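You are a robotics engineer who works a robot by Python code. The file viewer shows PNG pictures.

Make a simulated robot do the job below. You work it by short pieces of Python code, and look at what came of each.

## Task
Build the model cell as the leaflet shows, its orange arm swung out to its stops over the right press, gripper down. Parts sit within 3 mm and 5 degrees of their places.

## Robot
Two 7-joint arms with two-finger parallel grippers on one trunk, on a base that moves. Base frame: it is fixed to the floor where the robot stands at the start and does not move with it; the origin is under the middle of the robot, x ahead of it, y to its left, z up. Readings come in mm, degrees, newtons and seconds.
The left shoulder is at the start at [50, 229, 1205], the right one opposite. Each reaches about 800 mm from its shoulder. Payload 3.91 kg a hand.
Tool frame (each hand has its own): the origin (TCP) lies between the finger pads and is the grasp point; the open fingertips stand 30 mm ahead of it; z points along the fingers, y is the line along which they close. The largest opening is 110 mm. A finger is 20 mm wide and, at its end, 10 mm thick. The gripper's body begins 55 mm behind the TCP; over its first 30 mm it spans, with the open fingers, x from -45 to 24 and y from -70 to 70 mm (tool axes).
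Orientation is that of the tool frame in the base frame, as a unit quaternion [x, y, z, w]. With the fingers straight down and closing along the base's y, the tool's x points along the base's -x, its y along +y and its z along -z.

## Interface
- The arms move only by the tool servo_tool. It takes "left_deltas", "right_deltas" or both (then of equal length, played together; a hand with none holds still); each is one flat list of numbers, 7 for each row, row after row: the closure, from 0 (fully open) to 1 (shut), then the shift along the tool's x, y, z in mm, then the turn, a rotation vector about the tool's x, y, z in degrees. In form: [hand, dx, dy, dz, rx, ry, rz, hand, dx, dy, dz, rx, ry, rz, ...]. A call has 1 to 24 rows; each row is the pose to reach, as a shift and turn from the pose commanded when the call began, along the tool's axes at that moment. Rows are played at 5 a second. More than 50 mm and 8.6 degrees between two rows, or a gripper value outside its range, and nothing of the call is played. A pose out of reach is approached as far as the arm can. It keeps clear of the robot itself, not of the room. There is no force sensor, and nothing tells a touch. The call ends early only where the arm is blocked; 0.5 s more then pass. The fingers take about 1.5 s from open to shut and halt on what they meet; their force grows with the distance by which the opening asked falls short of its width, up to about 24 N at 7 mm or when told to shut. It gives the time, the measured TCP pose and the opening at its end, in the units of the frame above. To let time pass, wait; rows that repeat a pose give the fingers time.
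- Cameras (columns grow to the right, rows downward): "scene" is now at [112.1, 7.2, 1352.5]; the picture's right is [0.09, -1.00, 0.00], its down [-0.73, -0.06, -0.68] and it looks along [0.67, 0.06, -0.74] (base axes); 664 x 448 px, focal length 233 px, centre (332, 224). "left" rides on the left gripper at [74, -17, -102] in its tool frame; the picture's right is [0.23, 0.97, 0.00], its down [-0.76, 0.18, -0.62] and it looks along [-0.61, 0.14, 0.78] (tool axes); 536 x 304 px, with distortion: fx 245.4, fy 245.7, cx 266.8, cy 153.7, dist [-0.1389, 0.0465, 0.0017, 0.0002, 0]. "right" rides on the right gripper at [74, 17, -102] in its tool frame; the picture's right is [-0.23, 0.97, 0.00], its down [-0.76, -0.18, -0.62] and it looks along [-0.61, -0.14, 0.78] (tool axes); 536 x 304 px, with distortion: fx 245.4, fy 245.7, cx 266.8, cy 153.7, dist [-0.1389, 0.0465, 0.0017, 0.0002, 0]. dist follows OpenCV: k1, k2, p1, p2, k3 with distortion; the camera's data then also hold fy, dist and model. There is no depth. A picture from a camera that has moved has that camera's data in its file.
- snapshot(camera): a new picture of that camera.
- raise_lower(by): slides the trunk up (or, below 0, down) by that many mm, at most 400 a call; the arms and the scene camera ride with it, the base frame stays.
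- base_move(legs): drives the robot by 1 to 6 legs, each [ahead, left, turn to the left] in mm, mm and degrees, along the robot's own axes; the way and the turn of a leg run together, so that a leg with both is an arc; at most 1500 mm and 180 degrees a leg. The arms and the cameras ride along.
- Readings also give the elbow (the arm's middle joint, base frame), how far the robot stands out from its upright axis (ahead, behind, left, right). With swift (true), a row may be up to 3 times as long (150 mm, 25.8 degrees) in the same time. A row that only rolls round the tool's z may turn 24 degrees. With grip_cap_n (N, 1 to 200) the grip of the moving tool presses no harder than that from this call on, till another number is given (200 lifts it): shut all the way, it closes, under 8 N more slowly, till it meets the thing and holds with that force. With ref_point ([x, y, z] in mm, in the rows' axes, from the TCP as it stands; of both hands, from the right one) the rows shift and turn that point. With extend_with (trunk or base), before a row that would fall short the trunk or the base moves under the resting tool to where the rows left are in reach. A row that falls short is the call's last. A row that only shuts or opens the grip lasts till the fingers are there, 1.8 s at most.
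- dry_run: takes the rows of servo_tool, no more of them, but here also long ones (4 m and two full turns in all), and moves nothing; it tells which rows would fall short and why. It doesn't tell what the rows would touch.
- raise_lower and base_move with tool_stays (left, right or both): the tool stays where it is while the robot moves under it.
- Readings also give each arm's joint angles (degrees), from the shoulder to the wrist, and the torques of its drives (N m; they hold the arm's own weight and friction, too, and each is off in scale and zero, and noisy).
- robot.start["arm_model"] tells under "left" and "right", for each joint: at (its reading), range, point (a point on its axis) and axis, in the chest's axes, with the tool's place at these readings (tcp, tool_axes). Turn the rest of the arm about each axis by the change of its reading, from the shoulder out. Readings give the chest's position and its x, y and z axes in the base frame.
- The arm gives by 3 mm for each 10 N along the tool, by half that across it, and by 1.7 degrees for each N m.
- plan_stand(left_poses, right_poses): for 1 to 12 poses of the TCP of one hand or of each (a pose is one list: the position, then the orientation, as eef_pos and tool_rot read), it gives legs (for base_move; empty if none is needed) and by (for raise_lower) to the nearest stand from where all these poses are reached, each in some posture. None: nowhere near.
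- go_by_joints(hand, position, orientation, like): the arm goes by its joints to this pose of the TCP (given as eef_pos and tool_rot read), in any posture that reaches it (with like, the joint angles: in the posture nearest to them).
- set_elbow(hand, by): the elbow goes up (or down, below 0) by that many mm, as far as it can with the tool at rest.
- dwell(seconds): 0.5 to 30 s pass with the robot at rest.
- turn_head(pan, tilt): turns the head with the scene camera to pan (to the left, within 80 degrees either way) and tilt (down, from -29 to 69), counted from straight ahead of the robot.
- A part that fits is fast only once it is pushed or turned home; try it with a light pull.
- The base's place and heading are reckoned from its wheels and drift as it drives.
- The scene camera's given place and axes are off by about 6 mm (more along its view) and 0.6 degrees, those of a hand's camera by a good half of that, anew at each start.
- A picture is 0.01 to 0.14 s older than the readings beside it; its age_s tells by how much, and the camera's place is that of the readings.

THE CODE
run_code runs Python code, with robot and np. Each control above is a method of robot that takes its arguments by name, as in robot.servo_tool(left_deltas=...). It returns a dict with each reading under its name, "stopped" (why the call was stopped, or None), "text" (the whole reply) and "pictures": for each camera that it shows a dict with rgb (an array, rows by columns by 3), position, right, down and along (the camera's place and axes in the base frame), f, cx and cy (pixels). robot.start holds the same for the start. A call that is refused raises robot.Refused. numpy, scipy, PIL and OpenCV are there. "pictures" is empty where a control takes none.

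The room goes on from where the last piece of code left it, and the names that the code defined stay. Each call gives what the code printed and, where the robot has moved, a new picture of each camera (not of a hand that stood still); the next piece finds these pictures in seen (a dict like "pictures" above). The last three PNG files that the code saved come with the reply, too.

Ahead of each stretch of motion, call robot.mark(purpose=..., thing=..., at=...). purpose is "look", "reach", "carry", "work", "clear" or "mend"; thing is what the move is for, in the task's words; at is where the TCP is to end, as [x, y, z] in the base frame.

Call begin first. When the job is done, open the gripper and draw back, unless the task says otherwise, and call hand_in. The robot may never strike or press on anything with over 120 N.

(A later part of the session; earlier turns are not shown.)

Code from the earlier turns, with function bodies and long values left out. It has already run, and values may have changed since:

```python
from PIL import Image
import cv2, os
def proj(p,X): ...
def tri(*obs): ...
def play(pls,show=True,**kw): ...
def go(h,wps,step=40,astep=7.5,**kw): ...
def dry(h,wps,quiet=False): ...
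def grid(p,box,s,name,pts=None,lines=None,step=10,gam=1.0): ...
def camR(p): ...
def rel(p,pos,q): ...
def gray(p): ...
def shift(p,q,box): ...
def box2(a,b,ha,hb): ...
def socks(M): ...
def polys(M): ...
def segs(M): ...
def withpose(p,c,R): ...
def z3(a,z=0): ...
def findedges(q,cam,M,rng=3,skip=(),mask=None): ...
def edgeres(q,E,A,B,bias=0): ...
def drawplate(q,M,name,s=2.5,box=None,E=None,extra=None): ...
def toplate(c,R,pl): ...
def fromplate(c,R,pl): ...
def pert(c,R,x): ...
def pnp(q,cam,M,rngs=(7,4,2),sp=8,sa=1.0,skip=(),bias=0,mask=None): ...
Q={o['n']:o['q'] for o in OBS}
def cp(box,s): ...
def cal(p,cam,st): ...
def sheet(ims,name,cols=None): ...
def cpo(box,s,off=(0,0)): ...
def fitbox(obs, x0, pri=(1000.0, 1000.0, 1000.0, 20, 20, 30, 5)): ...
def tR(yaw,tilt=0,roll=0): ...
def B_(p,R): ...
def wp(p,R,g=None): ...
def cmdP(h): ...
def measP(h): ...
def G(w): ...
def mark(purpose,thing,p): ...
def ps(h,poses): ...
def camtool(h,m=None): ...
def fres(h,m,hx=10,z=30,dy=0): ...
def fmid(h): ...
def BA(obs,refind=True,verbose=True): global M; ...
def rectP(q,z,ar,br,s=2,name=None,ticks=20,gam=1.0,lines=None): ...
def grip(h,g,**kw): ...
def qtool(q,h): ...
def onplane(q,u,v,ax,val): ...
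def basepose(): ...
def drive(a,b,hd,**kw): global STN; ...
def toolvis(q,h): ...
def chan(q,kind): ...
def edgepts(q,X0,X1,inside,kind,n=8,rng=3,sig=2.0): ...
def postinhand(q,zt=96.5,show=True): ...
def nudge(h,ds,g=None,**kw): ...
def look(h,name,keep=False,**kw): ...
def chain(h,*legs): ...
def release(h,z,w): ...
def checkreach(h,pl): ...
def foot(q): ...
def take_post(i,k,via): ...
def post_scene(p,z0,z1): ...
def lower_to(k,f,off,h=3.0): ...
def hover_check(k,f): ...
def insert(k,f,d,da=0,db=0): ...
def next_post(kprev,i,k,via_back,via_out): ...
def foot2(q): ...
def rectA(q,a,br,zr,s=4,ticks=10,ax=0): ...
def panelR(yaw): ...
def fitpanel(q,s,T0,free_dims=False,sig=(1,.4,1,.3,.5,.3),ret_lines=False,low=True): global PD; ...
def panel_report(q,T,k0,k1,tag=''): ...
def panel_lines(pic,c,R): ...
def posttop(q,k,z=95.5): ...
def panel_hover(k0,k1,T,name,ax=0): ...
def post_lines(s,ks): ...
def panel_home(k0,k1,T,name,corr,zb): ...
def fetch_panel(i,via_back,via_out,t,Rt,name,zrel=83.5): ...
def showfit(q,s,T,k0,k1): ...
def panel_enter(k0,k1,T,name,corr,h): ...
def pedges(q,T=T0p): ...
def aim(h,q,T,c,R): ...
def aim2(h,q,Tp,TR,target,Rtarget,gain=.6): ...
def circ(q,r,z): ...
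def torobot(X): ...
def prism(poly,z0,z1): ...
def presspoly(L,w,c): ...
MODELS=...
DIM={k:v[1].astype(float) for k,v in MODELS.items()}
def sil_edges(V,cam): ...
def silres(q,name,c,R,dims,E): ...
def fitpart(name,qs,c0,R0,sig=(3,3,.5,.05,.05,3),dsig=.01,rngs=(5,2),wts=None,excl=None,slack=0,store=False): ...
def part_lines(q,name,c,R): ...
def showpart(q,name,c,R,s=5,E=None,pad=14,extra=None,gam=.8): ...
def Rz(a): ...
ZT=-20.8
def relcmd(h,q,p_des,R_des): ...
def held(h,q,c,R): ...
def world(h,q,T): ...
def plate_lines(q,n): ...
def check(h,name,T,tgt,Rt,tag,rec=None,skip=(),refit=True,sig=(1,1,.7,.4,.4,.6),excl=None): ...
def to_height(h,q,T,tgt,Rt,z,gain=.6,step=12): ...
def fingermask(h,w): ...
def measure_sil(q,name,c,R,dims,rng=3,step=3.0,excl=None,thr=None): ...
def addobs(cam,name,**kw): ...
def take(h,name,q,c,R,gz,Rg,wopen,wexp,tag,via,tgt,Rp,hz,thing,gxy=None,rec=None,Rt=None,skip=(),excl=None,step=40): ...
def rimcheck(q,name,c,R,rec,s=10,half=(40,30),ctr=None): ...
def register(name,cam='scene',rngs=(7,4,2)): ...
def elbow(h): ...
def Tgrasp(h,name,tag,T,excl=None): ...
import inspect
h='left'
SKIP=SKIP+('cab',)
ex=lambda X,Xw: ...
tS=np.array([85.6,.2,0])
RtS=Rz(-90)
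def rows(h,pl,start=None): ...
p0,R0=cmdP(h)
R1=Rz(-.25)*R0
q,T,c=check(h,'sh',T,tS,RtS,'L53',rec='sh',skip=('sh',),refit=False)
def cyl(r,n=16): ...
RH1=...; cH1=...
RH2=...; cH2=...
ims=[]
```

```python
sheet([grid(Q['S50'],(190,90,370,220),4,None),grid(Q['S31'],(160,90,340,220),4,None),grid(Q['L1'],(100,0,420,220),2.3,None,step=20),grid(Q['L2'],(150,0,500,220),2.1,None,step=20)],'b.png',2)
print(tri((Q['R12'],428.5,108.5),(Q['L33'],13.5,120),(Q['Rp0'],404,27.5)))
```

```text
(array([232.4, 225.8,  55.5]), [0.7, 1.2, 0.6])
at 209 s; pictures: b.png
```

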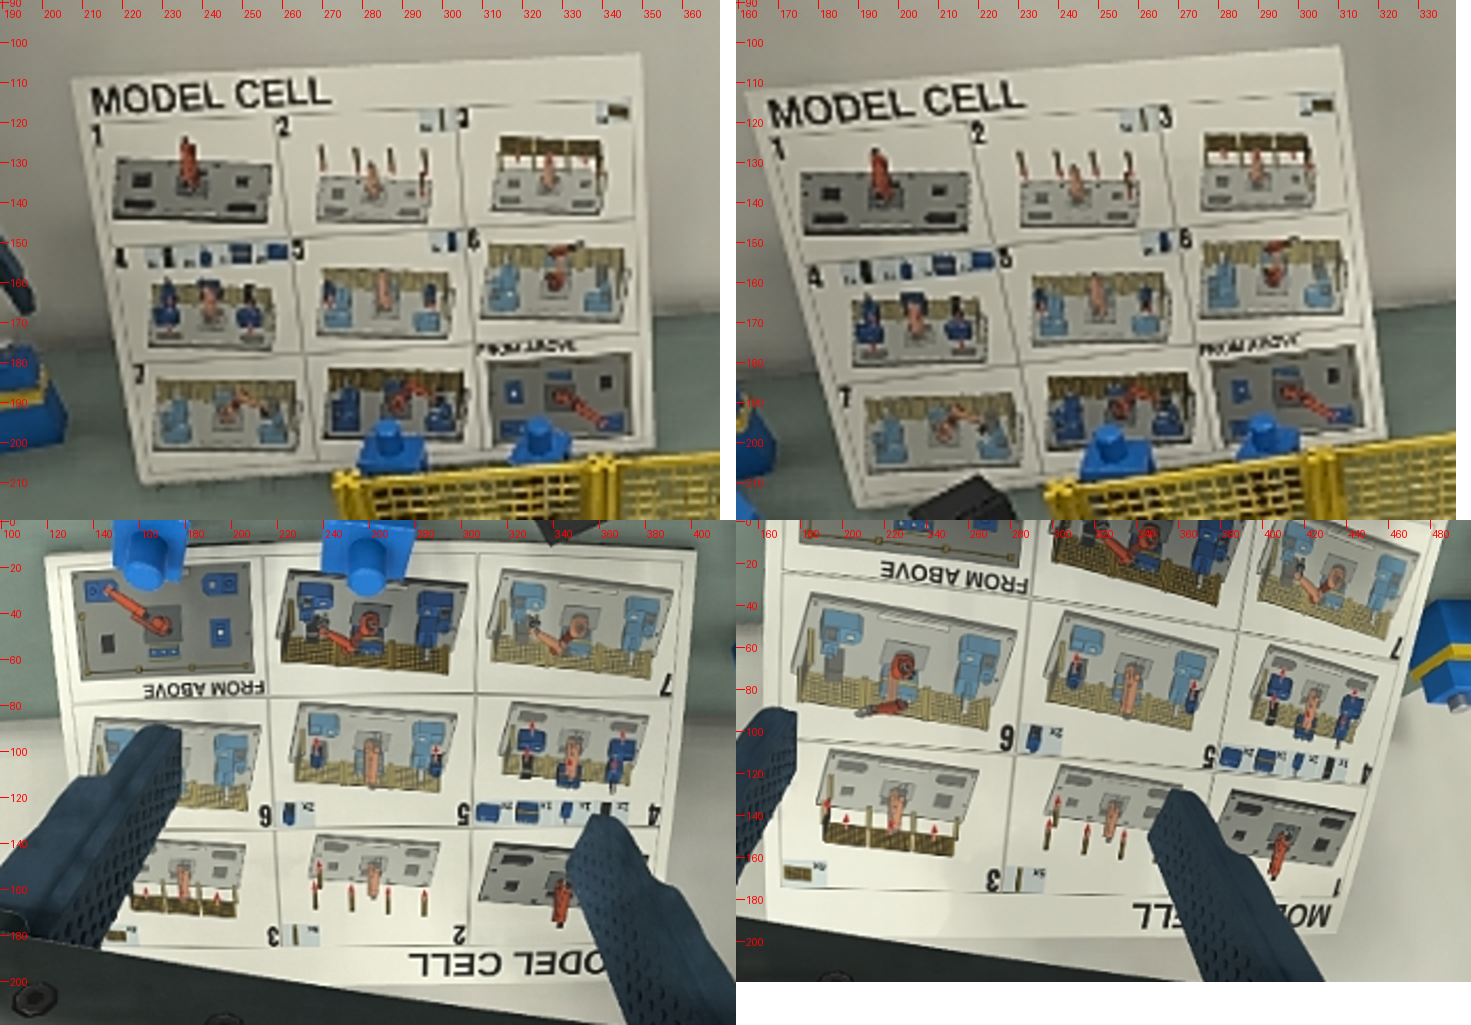

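```python
TL=tri((Q['S50'],207,109.3),(Q['S31'],162,112.5),(Q['L2'],435,196));print(TL)
BL=tri((Q['S50'],223.3,209.8),(Q['S31'],189.5,215.8),(Q['L1'],402,13));print(BL)
BR=tri((Q['S50'],353.6,202),(Q['L1'],119,15.5));print(BR)
TR_=tri((Q['S50'],349.3,102.8),(Q['S31'],309.7,100.6));print(TR_)
def rectQ(q,o,u,v,ur,vr,s,gam=1):
    U,V=np.meshgrid(ur[0]+(np.arange(int((ur[1]-ur[0])*s))+.5)/s,vr[1]-(np.arange(int((vr[1]-vr[0])*s))+.5)/s)
    X=o+U.reshape(-1,1)*u+V.reshape(-1,1)*v;uv=proj(q,X).astype(np.float32).reshape(U.shape+(2,))
    return cv2.remap(q['rgb'],uv[...,0],uv[...,1],cv2.INTER_LANCZOS4)
LO=BL[0];LU=np.array([0,-1.,0]);LU=(BR[0]-BL[0]);print(np.linalg.norm(LU));LU=LU/np.linalg.norm(LU);LV=TL[0]-BL[0];print(np.linalg.norm(LV));LV-=LU*(LV@LU);LV/=np.linalg.norm(LV);print(LU,LV)
Image.fromarray(rectQ(Q['L1'],LO,LU,LV,(0,420),(0,130),3.6)).save('a.png')
Image.fromarray(rectQ(Q['L2'],LO,LU,LV,(130,420),(40,200),5)).save('b.png')
```

```text
(array([426.4, 436.3, 242.1]), [0.8, 0.6, 0.4])
(array([285.9, 442.9, -23.4]), [2.3, 1.6, 2.3])
(array([279.8,  15. , -19.2]), [1.3, 1.3])
(array([406.1,  23.1, 250.3]), [0.5, 0.5])
427.9640872783603
300.45641946878084
[-0.01 -1.    0.01] [0.47 0.   0.88]
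at 209 s; pictures: a.png, b.png
```

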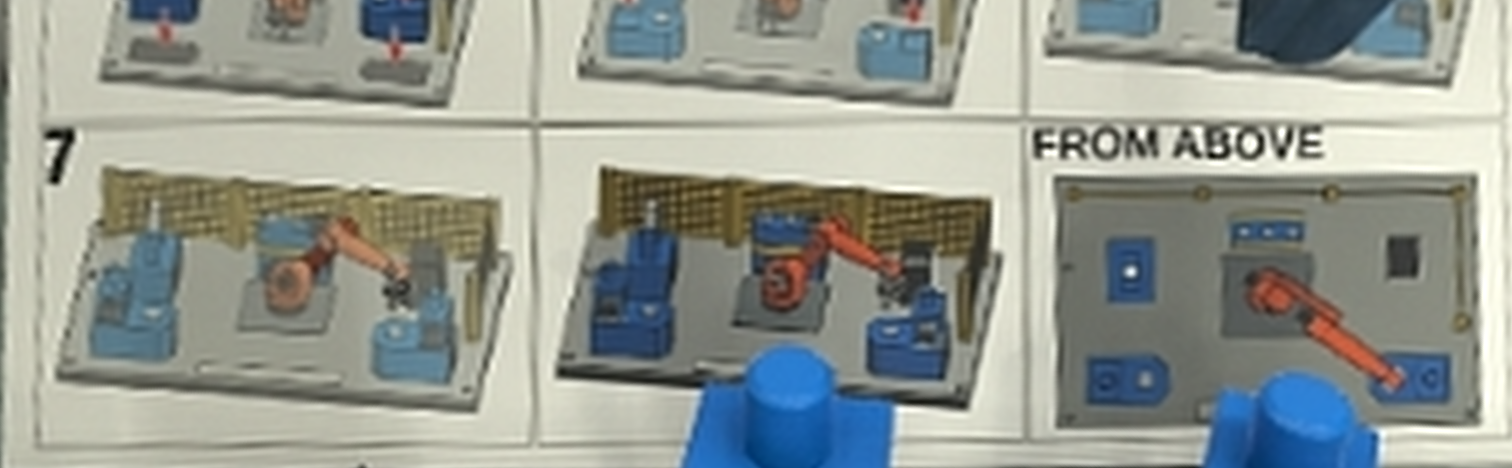

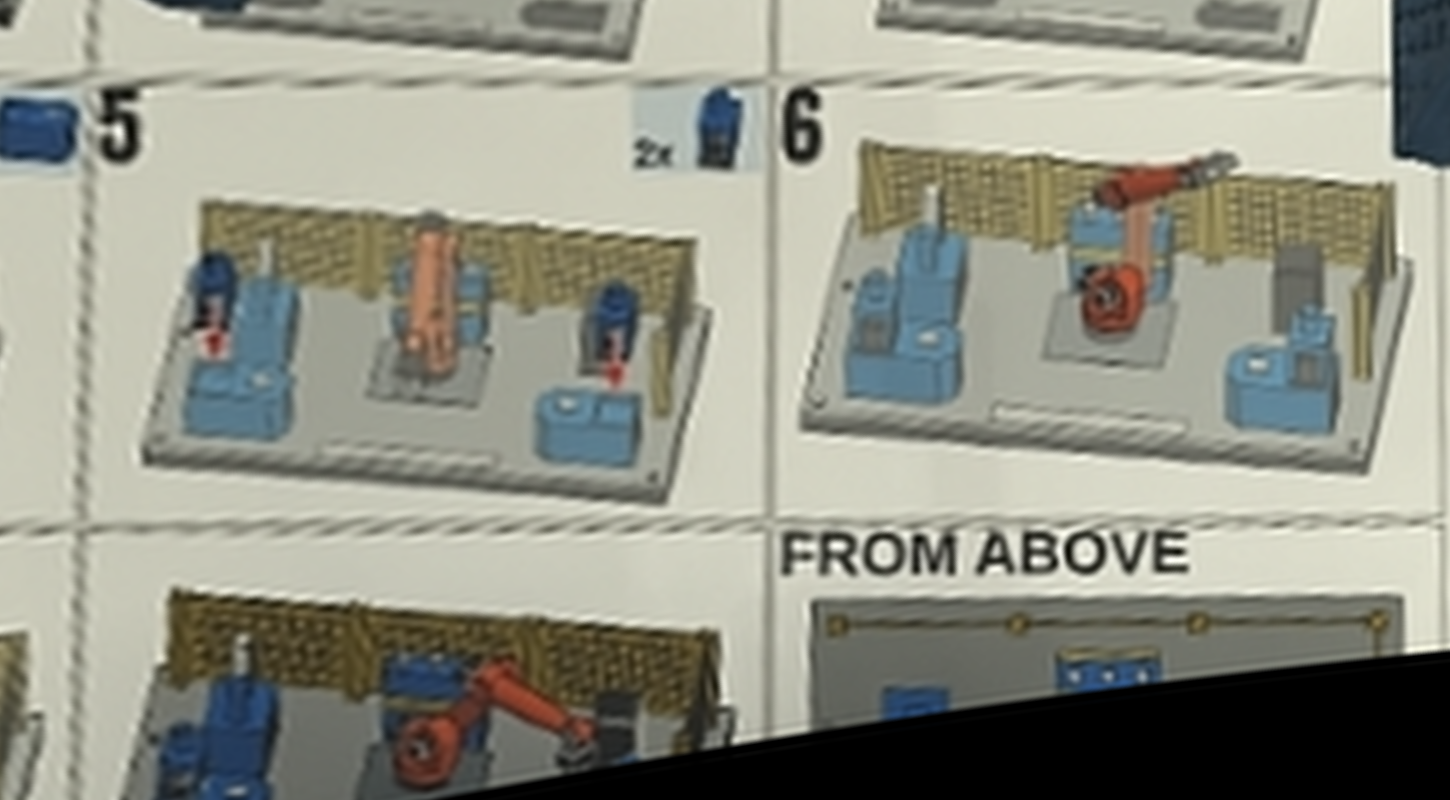

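```python
DIM['head']=np.array([22.9,17.8,12,46.8,56.3,22.7,17.6])
SKIP=SKIP+('sh',)
tPR=np.array([-96.6,-201.6,38.3]);tPL=np.array([-96.5,201.8,38.3])
for yw_,tl in((-180,0),(-90,0),(0,0),(-180,20)):
    print(yw_,tl,end=' ');dry(h,[wp([100,100,220],tR(-150,0)),wp([0,200,220],tR(yw_,tl)),wp(tPL+[0,0,130],tR(yw_,tl)),wp(tPL+[0,0,63],tR(yw_,tl))])
p0,R0=cmdP(h)
Rg=tR(155.5-270);hov=np.r_[cH2[:2],112]
route=[wp([120,28,172],tR(-165,15),G(100)),wp([190,85,165],tR(-130,4),G(78)),wp(hov,Rg,G(74))]
if checkreach(h,chain(h,([wp(p0+[0,0,80],R0)],20,False),(route,42,True))):
    mark('clear','banded machine',p0+[0,0,80])
    release(h,71.5,110);p0,R0=cmdP(h)
    play({h:chain(h,([wp(p0+[0,0,20],R0)],10,False),([wp(p0+[0,0,72],R0)],26,False))},show=False)
    mark('reach','press head',hov)
    go(h,route,42)
    q,p,R_=look(h,'L54',skip=SKIP,keep=False)
    s=addobs('scene','S54',skip=SKIP,keep=False)
    c,R=fitpart('head',[q],cH2,RH2,sig=(3,3,.3,.05,.05,3))
    sheet([showpart(q,'head',c,R,5,fitpart.Es[0]),showpart(s,'sh',tS+[0,0,-5.8],RtS,5)],'a.png')
```

```text
-180 0 left hand would fall short: row 3, 4 (row 3: joint 4 at its end (1 is at the shoulder); short by 40.0 mm and 0.0 degrees; the last pose is in reach with the trunk moved by -200.0 mm; with extend_with the robot looks for a place from which the rows are in reach)
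-90 0 left hand would fall short: row 3, 4 (row 3: joint 4 at its end (1 is at the shoulder); short by 41.0 mm and 0.0 degrees; the last pose is in reach with the trunk moved by -200.0 mm; with extend_with the robot looks for a place from which the rows are in reach)
0 0 left hand would fall short: row 3, 4 (row 3: joint 4 at its end (1 is at the shoulder); short by 40.0 mm and 0.0 degrees; the last pose is in reach with the trunk moved by -200.0 mm; with extend_with the robot looks for a place from which the rows are in reach)
-180 20 every row is in reach
left at [795.7  93.7 982.4] err [-0.8  0.8 -1.6] ang 0.28 w 74.5 j [90.6, 52.0, -98.4, 70.8, -86.8, 82.7, -56.5] t 213.2
L54 left edges 22 med 0.09 dpos(plate) [ 0.   -0.01 -0.02] drot [0.01 0.01 0.05]
  tool [224.18 115.61 110.77] vis-cmd [-0.32  0.77 -1.23] meas-cmd [-0.68  0.98 -1.6 ] rot [-0.21  0.11  0.21]
S54 scene edges 232 med 0.13 dpos(plate) [ 0.43 -0.01  0.05] drot [-0.06 -0.01 -0.03]
  head at [225.18 115.49 -21.04] ypr [155.32  -0.    -0.01] dims [22.9 17.8 12.  46.8 56.3 22.7 17.6] n [76] med px [0.12]
at 213 s; pictures: scene, left, a.png
```

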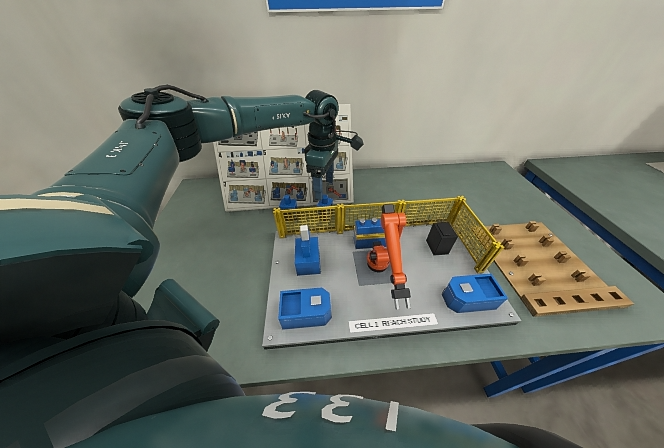

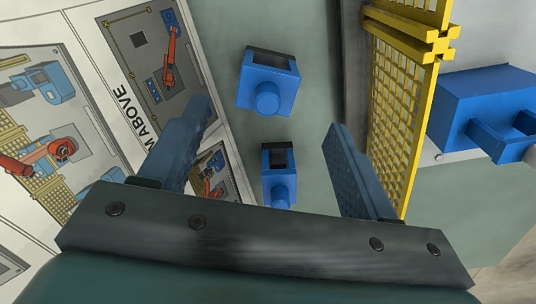

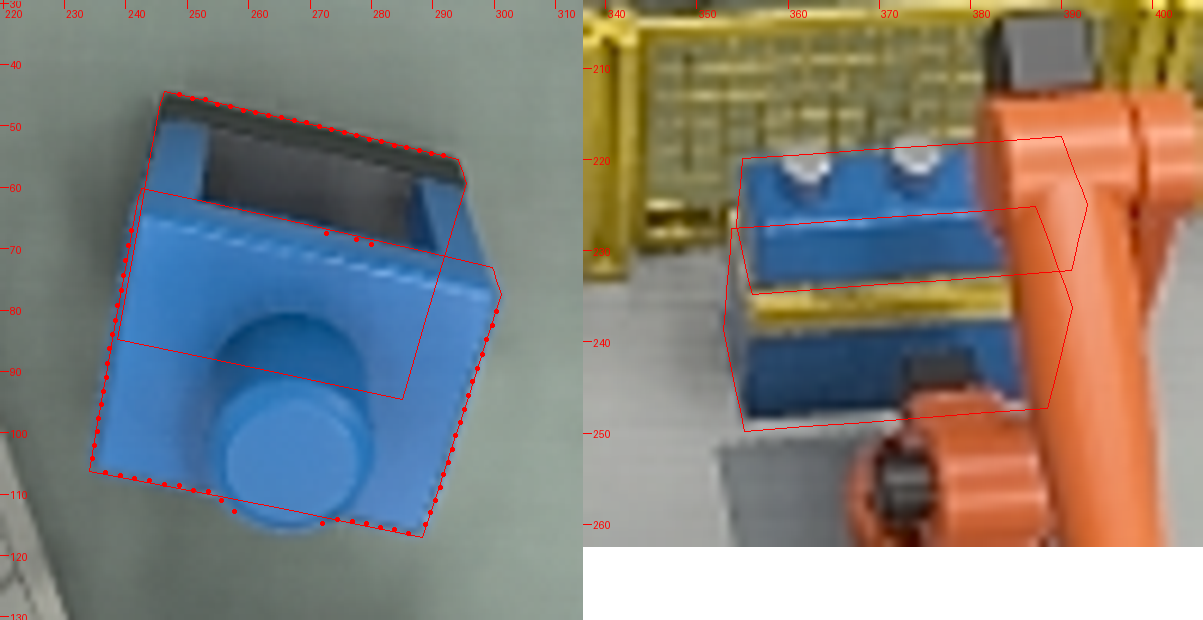

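```python
c=np.r_[c[:2],ZT];Rg=tR(155.35-270);RtH=Rz(180)
via=[([222,112,130],Rg),([190,80,178],tR(-110)),([100,-70,182],tR(-100)),([10,-148,180],tR(-93)),([-80,-194,160],tR(-90))]
out=take(h,'head',q,c,R,ZT+57,Rg,70,45.4,'L55',via,tPR,tR(-90),34,'press head',step=42)
q,T=out
rectP(q,48.3,(-135,-58),(-240,-170),10,ticks=4,lines=[box2(tPR[0],tPR[1],23.5,18.55)]).save('b.png')
```

```text
left at [795.6  90.4 908.7] err [-1.8 -2.8 -0.2] ang 0.29 w 69.5 j [84.7, 49.4, -102.6, 67.1, -86.5, 73.4, -57.6] t 214.4
left at [795.5  90.4 908.8] err [-1.9 -2.8 -0.1] ang 0.29 w 45.4 j [84.7, 49.4, -102.6, 67.1, -86.5, 73.4, -57.6] t 215.5
L55g left edges 0 med None dpos(plate) [0. 0. 0.] drot [0. 0. 0.]
  head at [223.7  114.27 -21.6 ] ypr [155.49  -0.11   0.82] dims [22.9 17.8 12.  46.8 56.3 22.7 17.6] n [48] med px [0.11] 
  held [-1.72  0.14 58.18]
left at [ 537.7 -277.1 1002.5] err [-0.5 -0.5  1.2] ang 0.19 w 45.4 j [93.6, -2.0, -99.0, 64.3, -82.7, 83.4, 15.3] t 219.4
L55 left edges 44 med 0.07 dpos(plate) [-0.47  0.2  -1.62] drot [0.09 0.15 0.  ]
  tool [ -97.6  -202.6   128.65] vis-cmd [-1.   -1.   -0.65] meas-cmd [-0.54 -0.44  1.2 ] rot [-0.11 -0.05 -0.17]
  head at [ -98.01 -200.78   70.52] ypr [-179.67    0.01    0.61] dims [22.9 17.8 12.  46.8 56.3 22.7 17.6] n [26] med px [0.05] 
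  held [-1.77  0.29 58.12] part [ -98.01 -200.78   70.52] elbow [-38.55  91.4  351.  ]
at 219 s; pictures: scene, left, a.png, b.png
```

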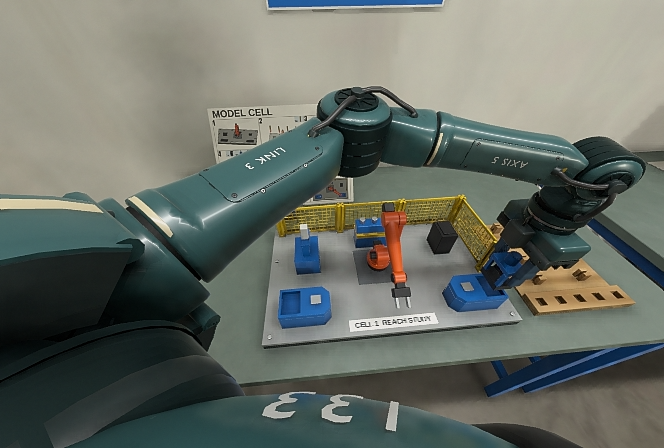

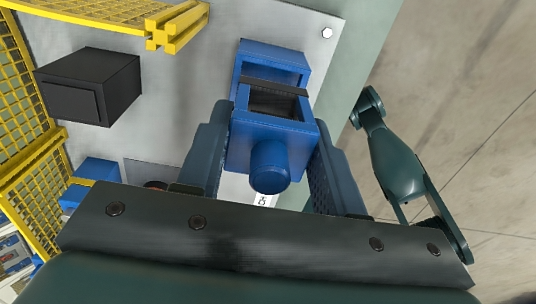

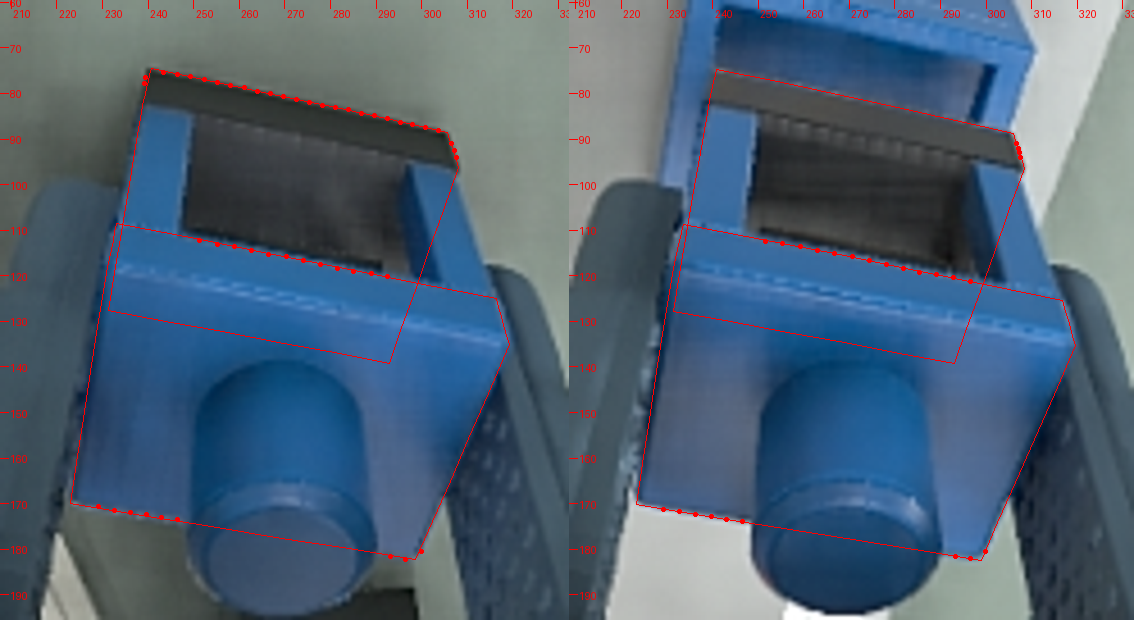

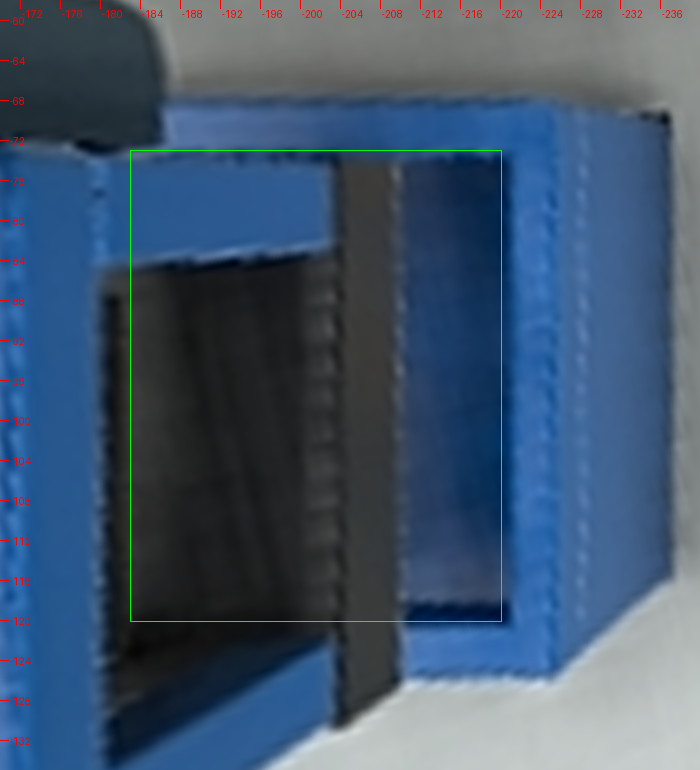

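```python
tPR=np.array([-97.1,-202.4,38.3])
to_height(h,q,T,tPR,RtH,13)
q,T,c=check(h,'head',T,tPR,RtH,'L56',refit=False)
def footcheck(q,T,zr,ctr,half=(30,26),s=12):
    c,R=world(h,q,T);V=MODELS['head'][0](DIM['head'])[0];B=c+R.apply(V[:4])
    return rectP(q,zr,(ctr[0]-half[0],ctr[0]+half[0]),(ctr[1]-half[1],ctr[1]+half[1]),s,ticks=2,lines=[B])
footcheck(q,T,48.3,tPR+[0,-12,0],(32,18),14).save('b.png')
```

```text
left at [ 538.6 -279.3  983.4] err [-0.8 -0.9  1.3] ang 0.41 w 45.4 j [91.8, -2.5, -100.1, 63.2, -83.7, 81.9, 14.8] t 220.2
L56 left edges 39 med 0.06 dpos(plate) [-0.42  0.76 -1.04] drot [ 0.08  0.   -0.03]
  tool [ -96.65 -203.84  110.31] vis-cmd [-0.96 -0.25  0.25] meas-cmd [-0.96 -0.78  1.34] rot [-0.02  0.33 -0.32]
  part-target [ 0.13  0.36 13.89] rot [0.28 0.09 0.62] elbow [-42.99  87.75 337.7 ] tq [18.25, 0.56, 4.4, 0.87, -0.05, -0.16, 0.05]
Stmp scene edges 234 med 0.13 dpos(plate) [ 1.26 -0.38  0.23] drot [-0.16 -0.04 -0.07]
at 220 s; pictures: scene, left, a.png, b.png
```

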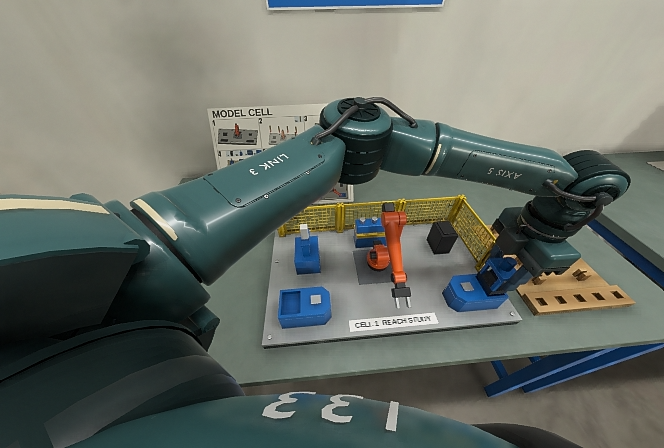

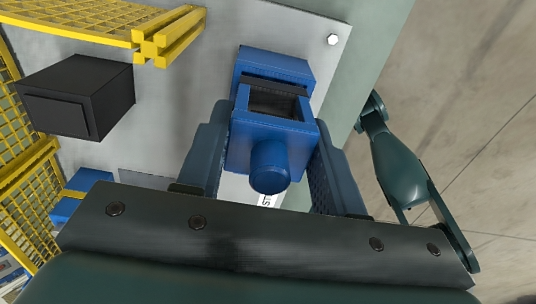

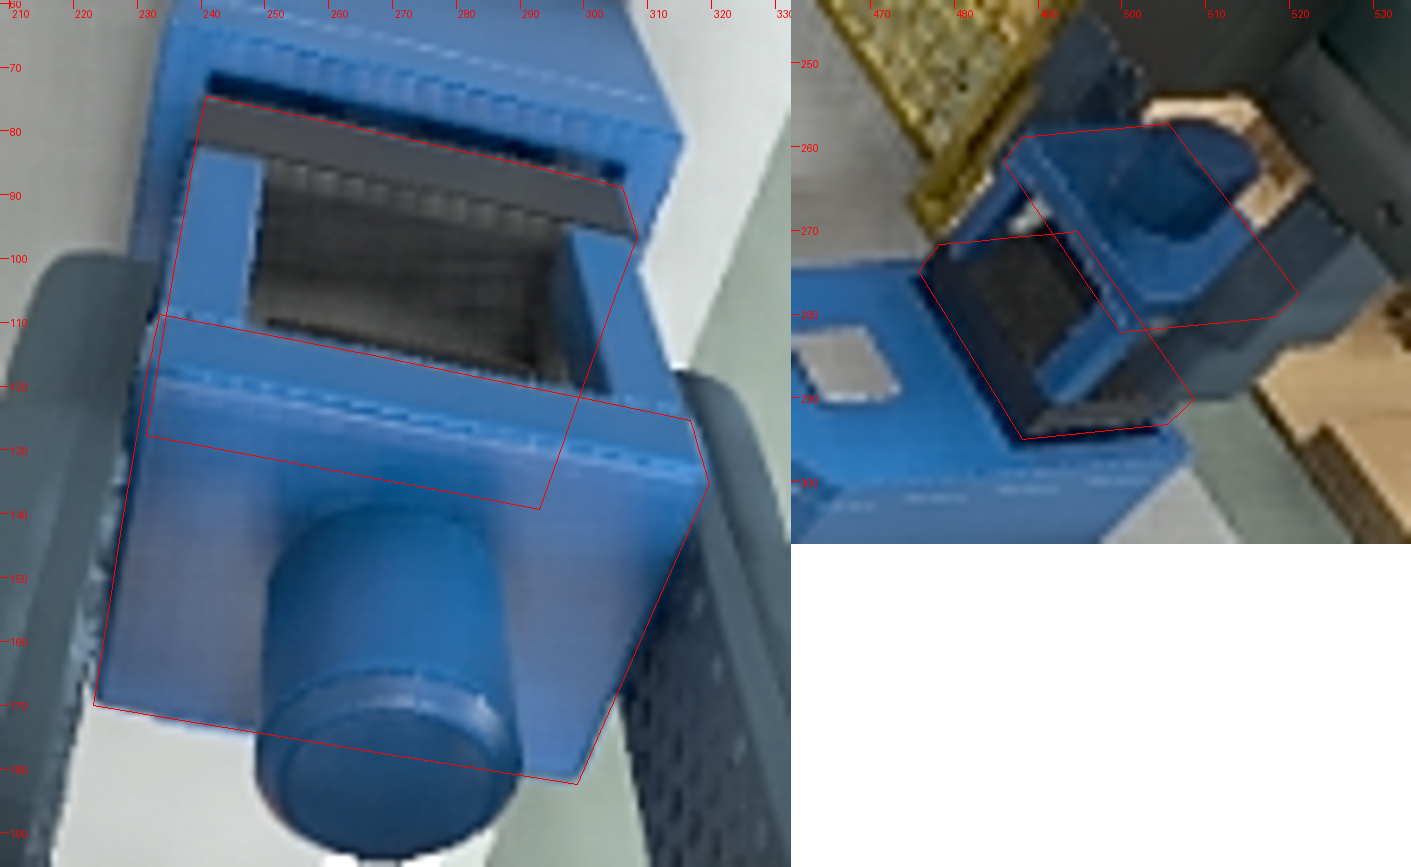

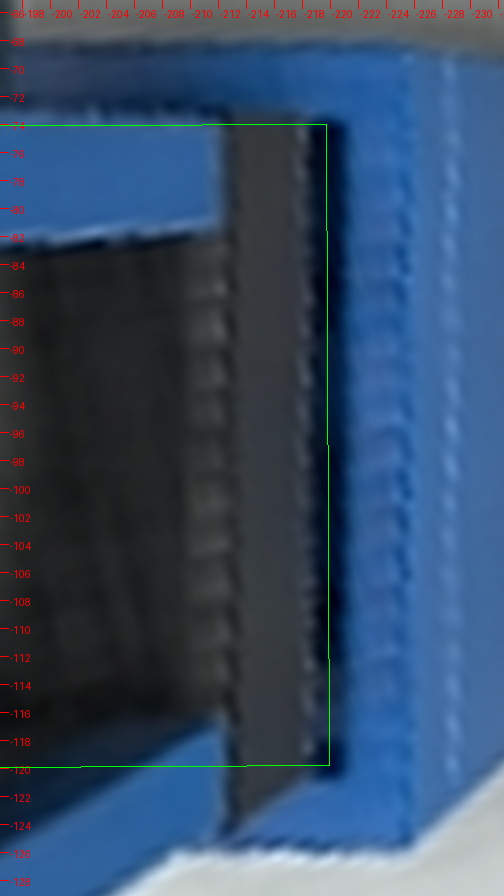

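```python
p0,R0=cmdP(h);R1=Rz(-.2)*R0
mark('work','press head',p0+[0,0,-16])
play({h:[B_(p0+[-.25,-.5,-d],R1)+(1.0,) for d in(2,5.5,9.5,13.5,16.5)]})
q,T,c=check(h,'head',T,tPR,RtH,'L57',refit=False)
```

```text
left at [ 537.5 -277.8  968.2] err [-1.7  1.1  2.6] ang 0.39 w 45.4 j [90.3, -2.8, -100.8, 62.8, -84.6, 80.6, 14.2] t 221.5
L57 left edges 28 med 0.04 dpos(plate) [-0.1   0.   -0.03] drot [-0.01  0.03 -0.03]
  tool [ -97.14 -203.25   96.28] vis-cmd [-1.2   0.84  2.72] meas-cmd [-1.52  1.4   2.64] rot [-0.14  0.34  0.1 ]
  part-target [-0.46  0.95 -0.14] rot [-0.34 -0.03  0.63] elbow [-38.94  84.36 332.7 ] tq [15.62, -0.16, 3.84, 0.33, 0.06, -0.23, -0.08]
Stmp scene edges 233 med 0.12 dpos(plate) [ 1.24 -0.52  0.12] drot [-0.17 -0.05 -0.06]
at 222 s; pictures: scene, left, a.png
```

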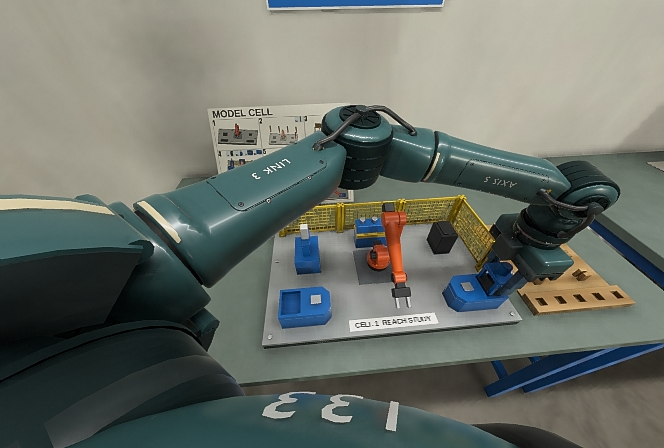

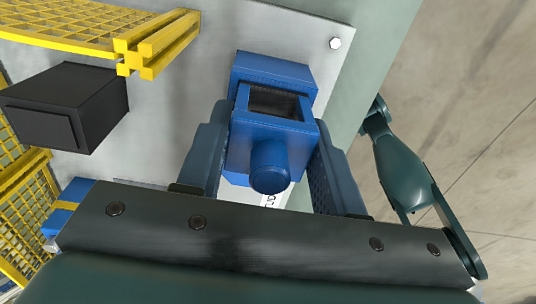

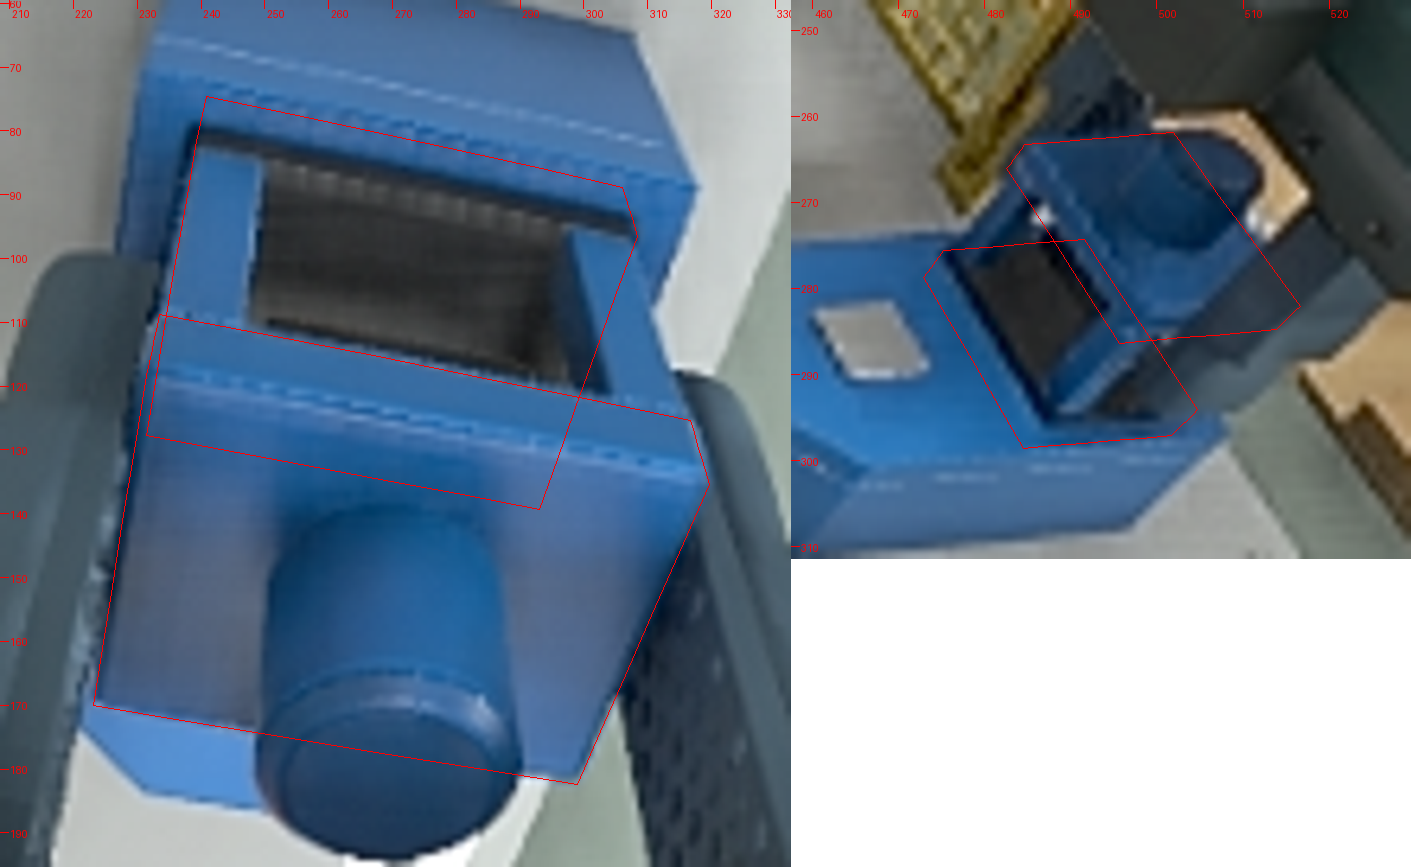

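```python
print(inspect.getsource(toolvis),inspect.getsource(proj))
def fakecam(h,p,R):
    q=Q['L57'];pt,Rt=toolvis(q,h);D=R*Rt.inv();o=dict(q)
    o['position']=np.array(p)+D.apply(q['position']-pt)
    for k in('right','down','along'): o[k]=D.apply(q[k])
    return o
KP=np.array([[7,0,0],[-3,-25,45],[-5,-30,168],[19,0,190],[-100,0,112],[-145,0,87]],float)
ims=[]
for p,R in(([-30,-115,260],tR(-92,3)),([-45,-135,240],tR(-92,0)),([-20,-100,250],tR(-93,6)),([-60,-150,260],tR(-91,0))):
    o=fakecam(h,p,R);o['rgb']=Q['L54']['rgb'];u=proj(o,KP);ims.append(grid(o,(0,0,536,304),1.2,None,pts=u,lines=[u],step=50))
sheet(ims,'a.png',2)
```

```text
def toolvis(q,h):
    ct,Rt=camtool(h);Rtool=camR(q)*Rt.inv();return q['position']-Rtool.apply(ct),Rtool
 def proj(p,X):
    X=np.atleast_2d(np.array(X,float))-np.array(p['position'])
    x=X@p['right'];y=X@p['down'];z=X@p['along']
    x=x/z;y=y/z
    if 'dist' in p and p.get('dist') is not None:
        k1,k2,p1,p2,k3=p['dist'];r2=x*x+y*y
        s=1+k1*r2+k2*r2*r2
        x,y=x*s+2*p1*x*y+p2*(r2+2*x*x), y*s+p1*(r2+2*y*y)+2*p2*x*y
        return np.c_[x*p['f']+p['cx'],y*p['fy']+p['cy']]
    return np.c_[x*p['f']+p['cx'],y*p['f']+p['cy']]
at 222 s; pictures: a.png
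```

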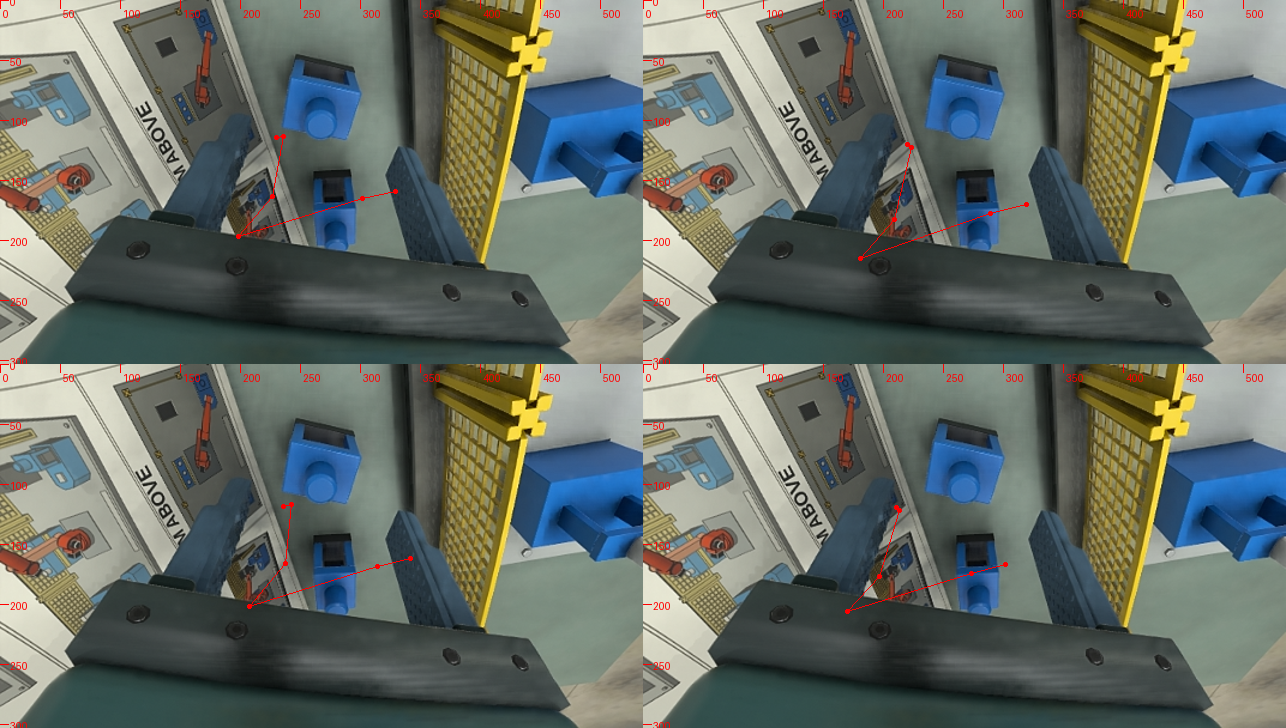

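```python
p0,R0=cmdP(h)
Rg=tR(81.8-180,20);hov=np.r_[cH1[:2],106]
v1=wp([-28,-108,268],tR(-92,0))
route=[wp([55,5,255],tR(-94,6)),wp([175,160,205],tR(-97,16),G(64)),wp([228,220,150],Rg),wp(hov,Rg)]
if checkreach(h,chain(h,([wp(p0+[0,0,60],R0),v1],40,False),(route,42,True))):
    mark('clear','press head',p0+[0,0,60])
    release(h,96.2,72);p0,R0=cmdP(h)
    play({h:chain(h,([wp(p0+[0,0,20],R0)],10,False),([wp(p0+[0,0,62],R0)],21,False))},show=False)
    mark('reach','second press head',hov)
    go(h,[wp([-75,-175,215],R0),v1],45)
    q,p,R_=look(h,'L58',skip=SKIP,keep=False)
    go(h,route,45)
    q,p,R_=look(h,'L59',skip=SKIP,keep=False)
    s=addobs('scene','S59',skip=SKIP,keep=False)
    c,R=fitpart('head',[q],cH1,RH1,sig=(3,3,.3,.05,.05,3))
    sheet([showpart(q,'head',c,R,5,fitpart.Es[0]),showpart(s,'head',tPR,RtH,5)],'a.png')
    grid(Q['L58'],(150,60,370,220),6,'b.png')
```

```text
left at [ 588.3 -172.4 1142.8] err [-0.3 -0.3  2.8] ang 0.39 w 72.1 j [106.4, 18.2, -91.1, 80.3, -75.5, 96.4, 10.5] t 225.0
L58 left edges 217 med 0.1 dpos(plate) [-1.55 -1.13 -2.11] drot [0.05 0.02 0.03]
  tool [ -29.7  -109.56  268.28] vis-cmd [-1.7  -1.56  0.28] meas-cmd [-0.39 -0.25  2.8 ] rot [ 0.15  0.19 -0.2 ]
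left at [784.3 203.2 977.3] err [-1.2 -0.8 -0.7] ang 0.14 w 64.1 j [83.9, 74.9, -92.0, 77.4, -72.3, 71.3, -60.2] t 227.7
L59 left edges 36 med 0.1 dpos(plate) [-0.    0.28  0.09] drot [-0.04 -0.    0.06]
  tool [232.62 225.59 105.57] vis-cmd [-1.2  -0.6  -0.43] meas-cmd [-1.35 -0.61 -0.7 ] rot [ 0.   -0.03 -0.02]
S59 scene edges 231 med 0.12 dpos(plate) [ 0.7   0.16 -0.07] drot [-0.09  0.   -0.05]
  head at [234.62 225.86 -20.05] ypr [81.62 -0.02 -0.02] dims [22.9  17.8  12.   46.8  56.3  22.7  17.61] n [81] med px [0.18]
at 228 s; pictures: scene, left, a.png, b.png
```

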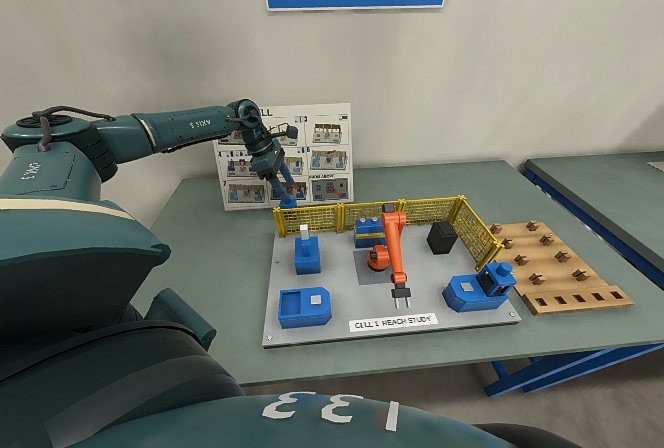

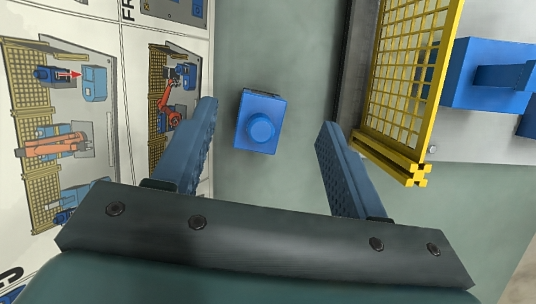

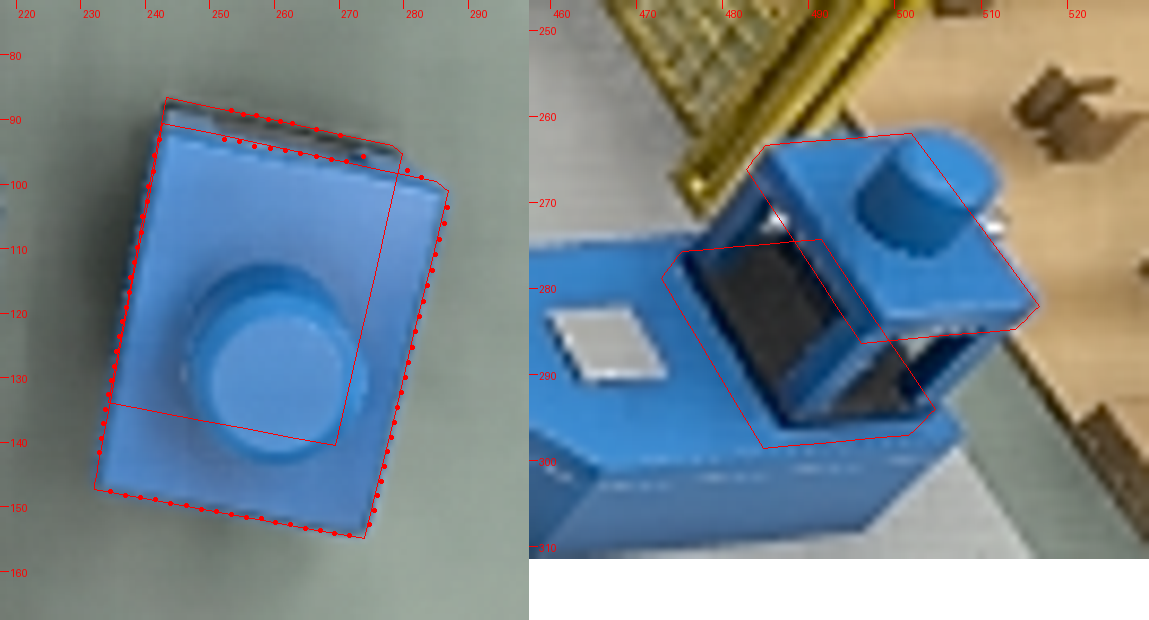

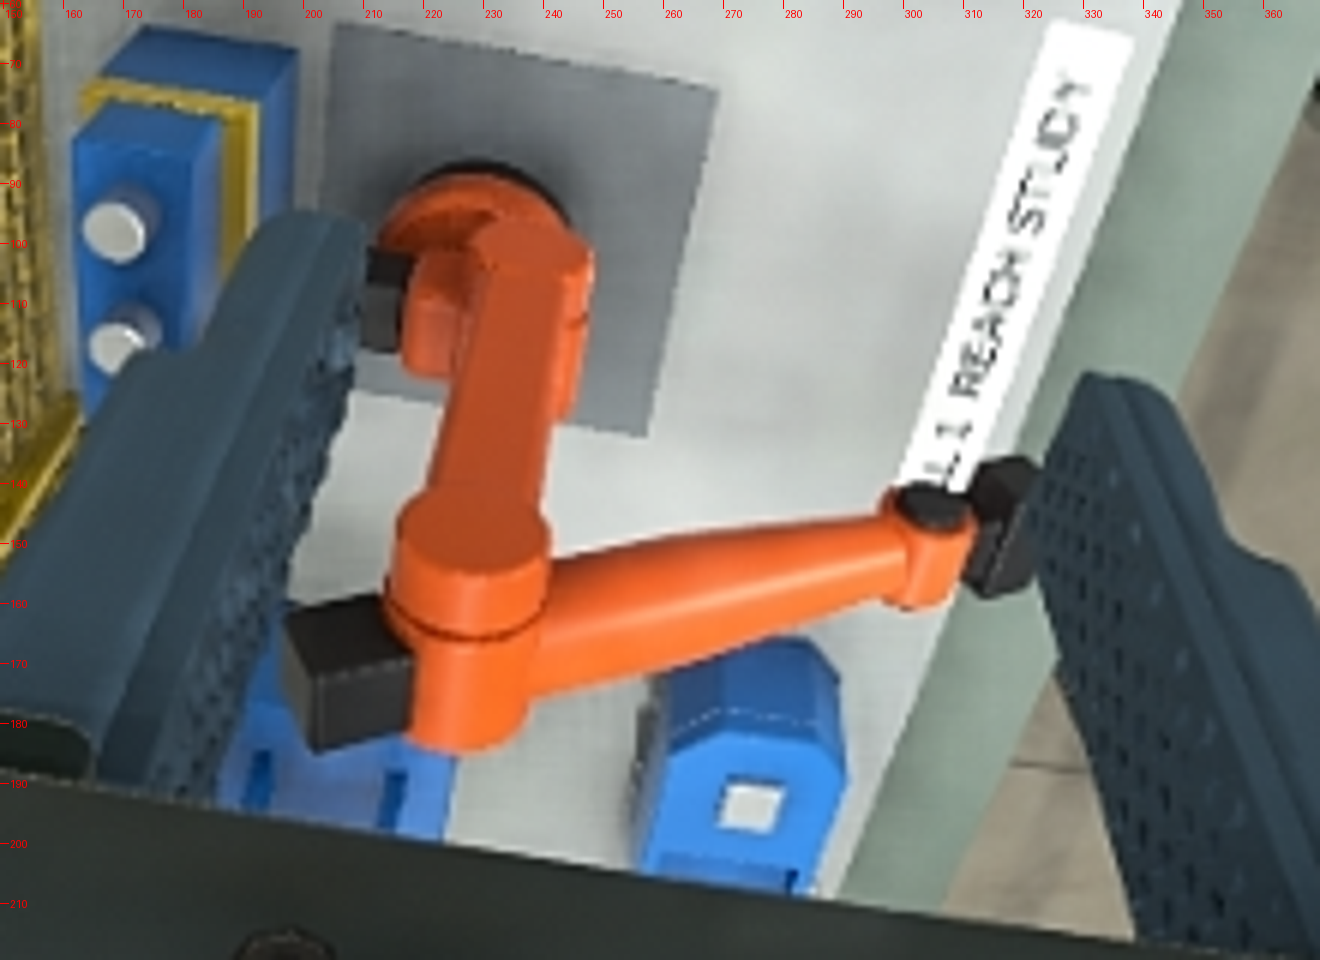

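```python
c=np.r_[c[:2],ZT];Rg=tR(81.65-180,20);RtL=Rz(0)
via=[([230,226,125],Rg),([195,232,185],tR(-108,20)),([115,245,195],tR(-128,20)),([15,240,195],tR(-153,20)),([-75,210,170],tR(-177,20))]
out=take(h,'head',q,c,R,ZT+57,Rg,60,35.3,'L60',via,tPL,tR(-180,20),34,'second press head',step=42)
if out:
    q,T=out
    rectP(q,48.3,(-135,-58),(170,240),10,ticks=4,lines=[box2(tPL[0],tPL[1],23.5,18.55)]).save('b.png')
```

```text
left at [784.2 203.2 907.4] err [-2.8 -1.2 -1.1] ang 0.17 w 60.2 j [76.4, 71.6, -95.5, 72.7, -69.4, 61.4, -65.3] t 228.9
left at [784.1 203.4 907.3] err [-2.9 -1.  -1.2] ang 0.26 w 35.5 j [76.4, 71.7, -95.5, 72.8, -69.5, 61.4, -65.3] t 229.7
L60g left edges 8 med 0.16 dpos(plate) [-0.    0.67  0.31] drot [-0.04 -0.02 -0.14]
  head at [232.39 226.88 -21.15] ypr [81.85 -0.09  0.03] dims [22.9 17.8 12.  46.8 56.3 22.7 17.6] n [29] med px [0.12] 
  held [-19.53   0.54  53.47]
left at [ 464.9  119.5 1001. ] err [-0.2 -0.7 -0.3] ang 0.25 w 35.4 j [87.9, 80.7, -95.4, 138.8, -75.6, 83.0, -84.1] t 233.5
L60 left edges 210 med 0.1 dpos(plate) [-0.57 -0.25 -0.17] drot [0.   0.21 0.2 ]
  tool [-97.4  201.13 129.16] vis-cmd [-0.9  -0.67 -0.14] meas-cmd [-0.31 -0.61 -0.3 ] rot [-0.33  0.37  0.  ]
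  head at [-97.81 201.78  72.19] ypr [0.05 0.23 0.51] dims [22.9 17.8 12.  46.8 56.3 22.7 17.6] n [16] med px [0.08] 
  held [-19.44   0.35  53.56] part [-97.81 201.78  72.19] elbow [-10.93 499.26 335.8 ]
at 234 s; pictures: scene, left, a.png, b.png
```

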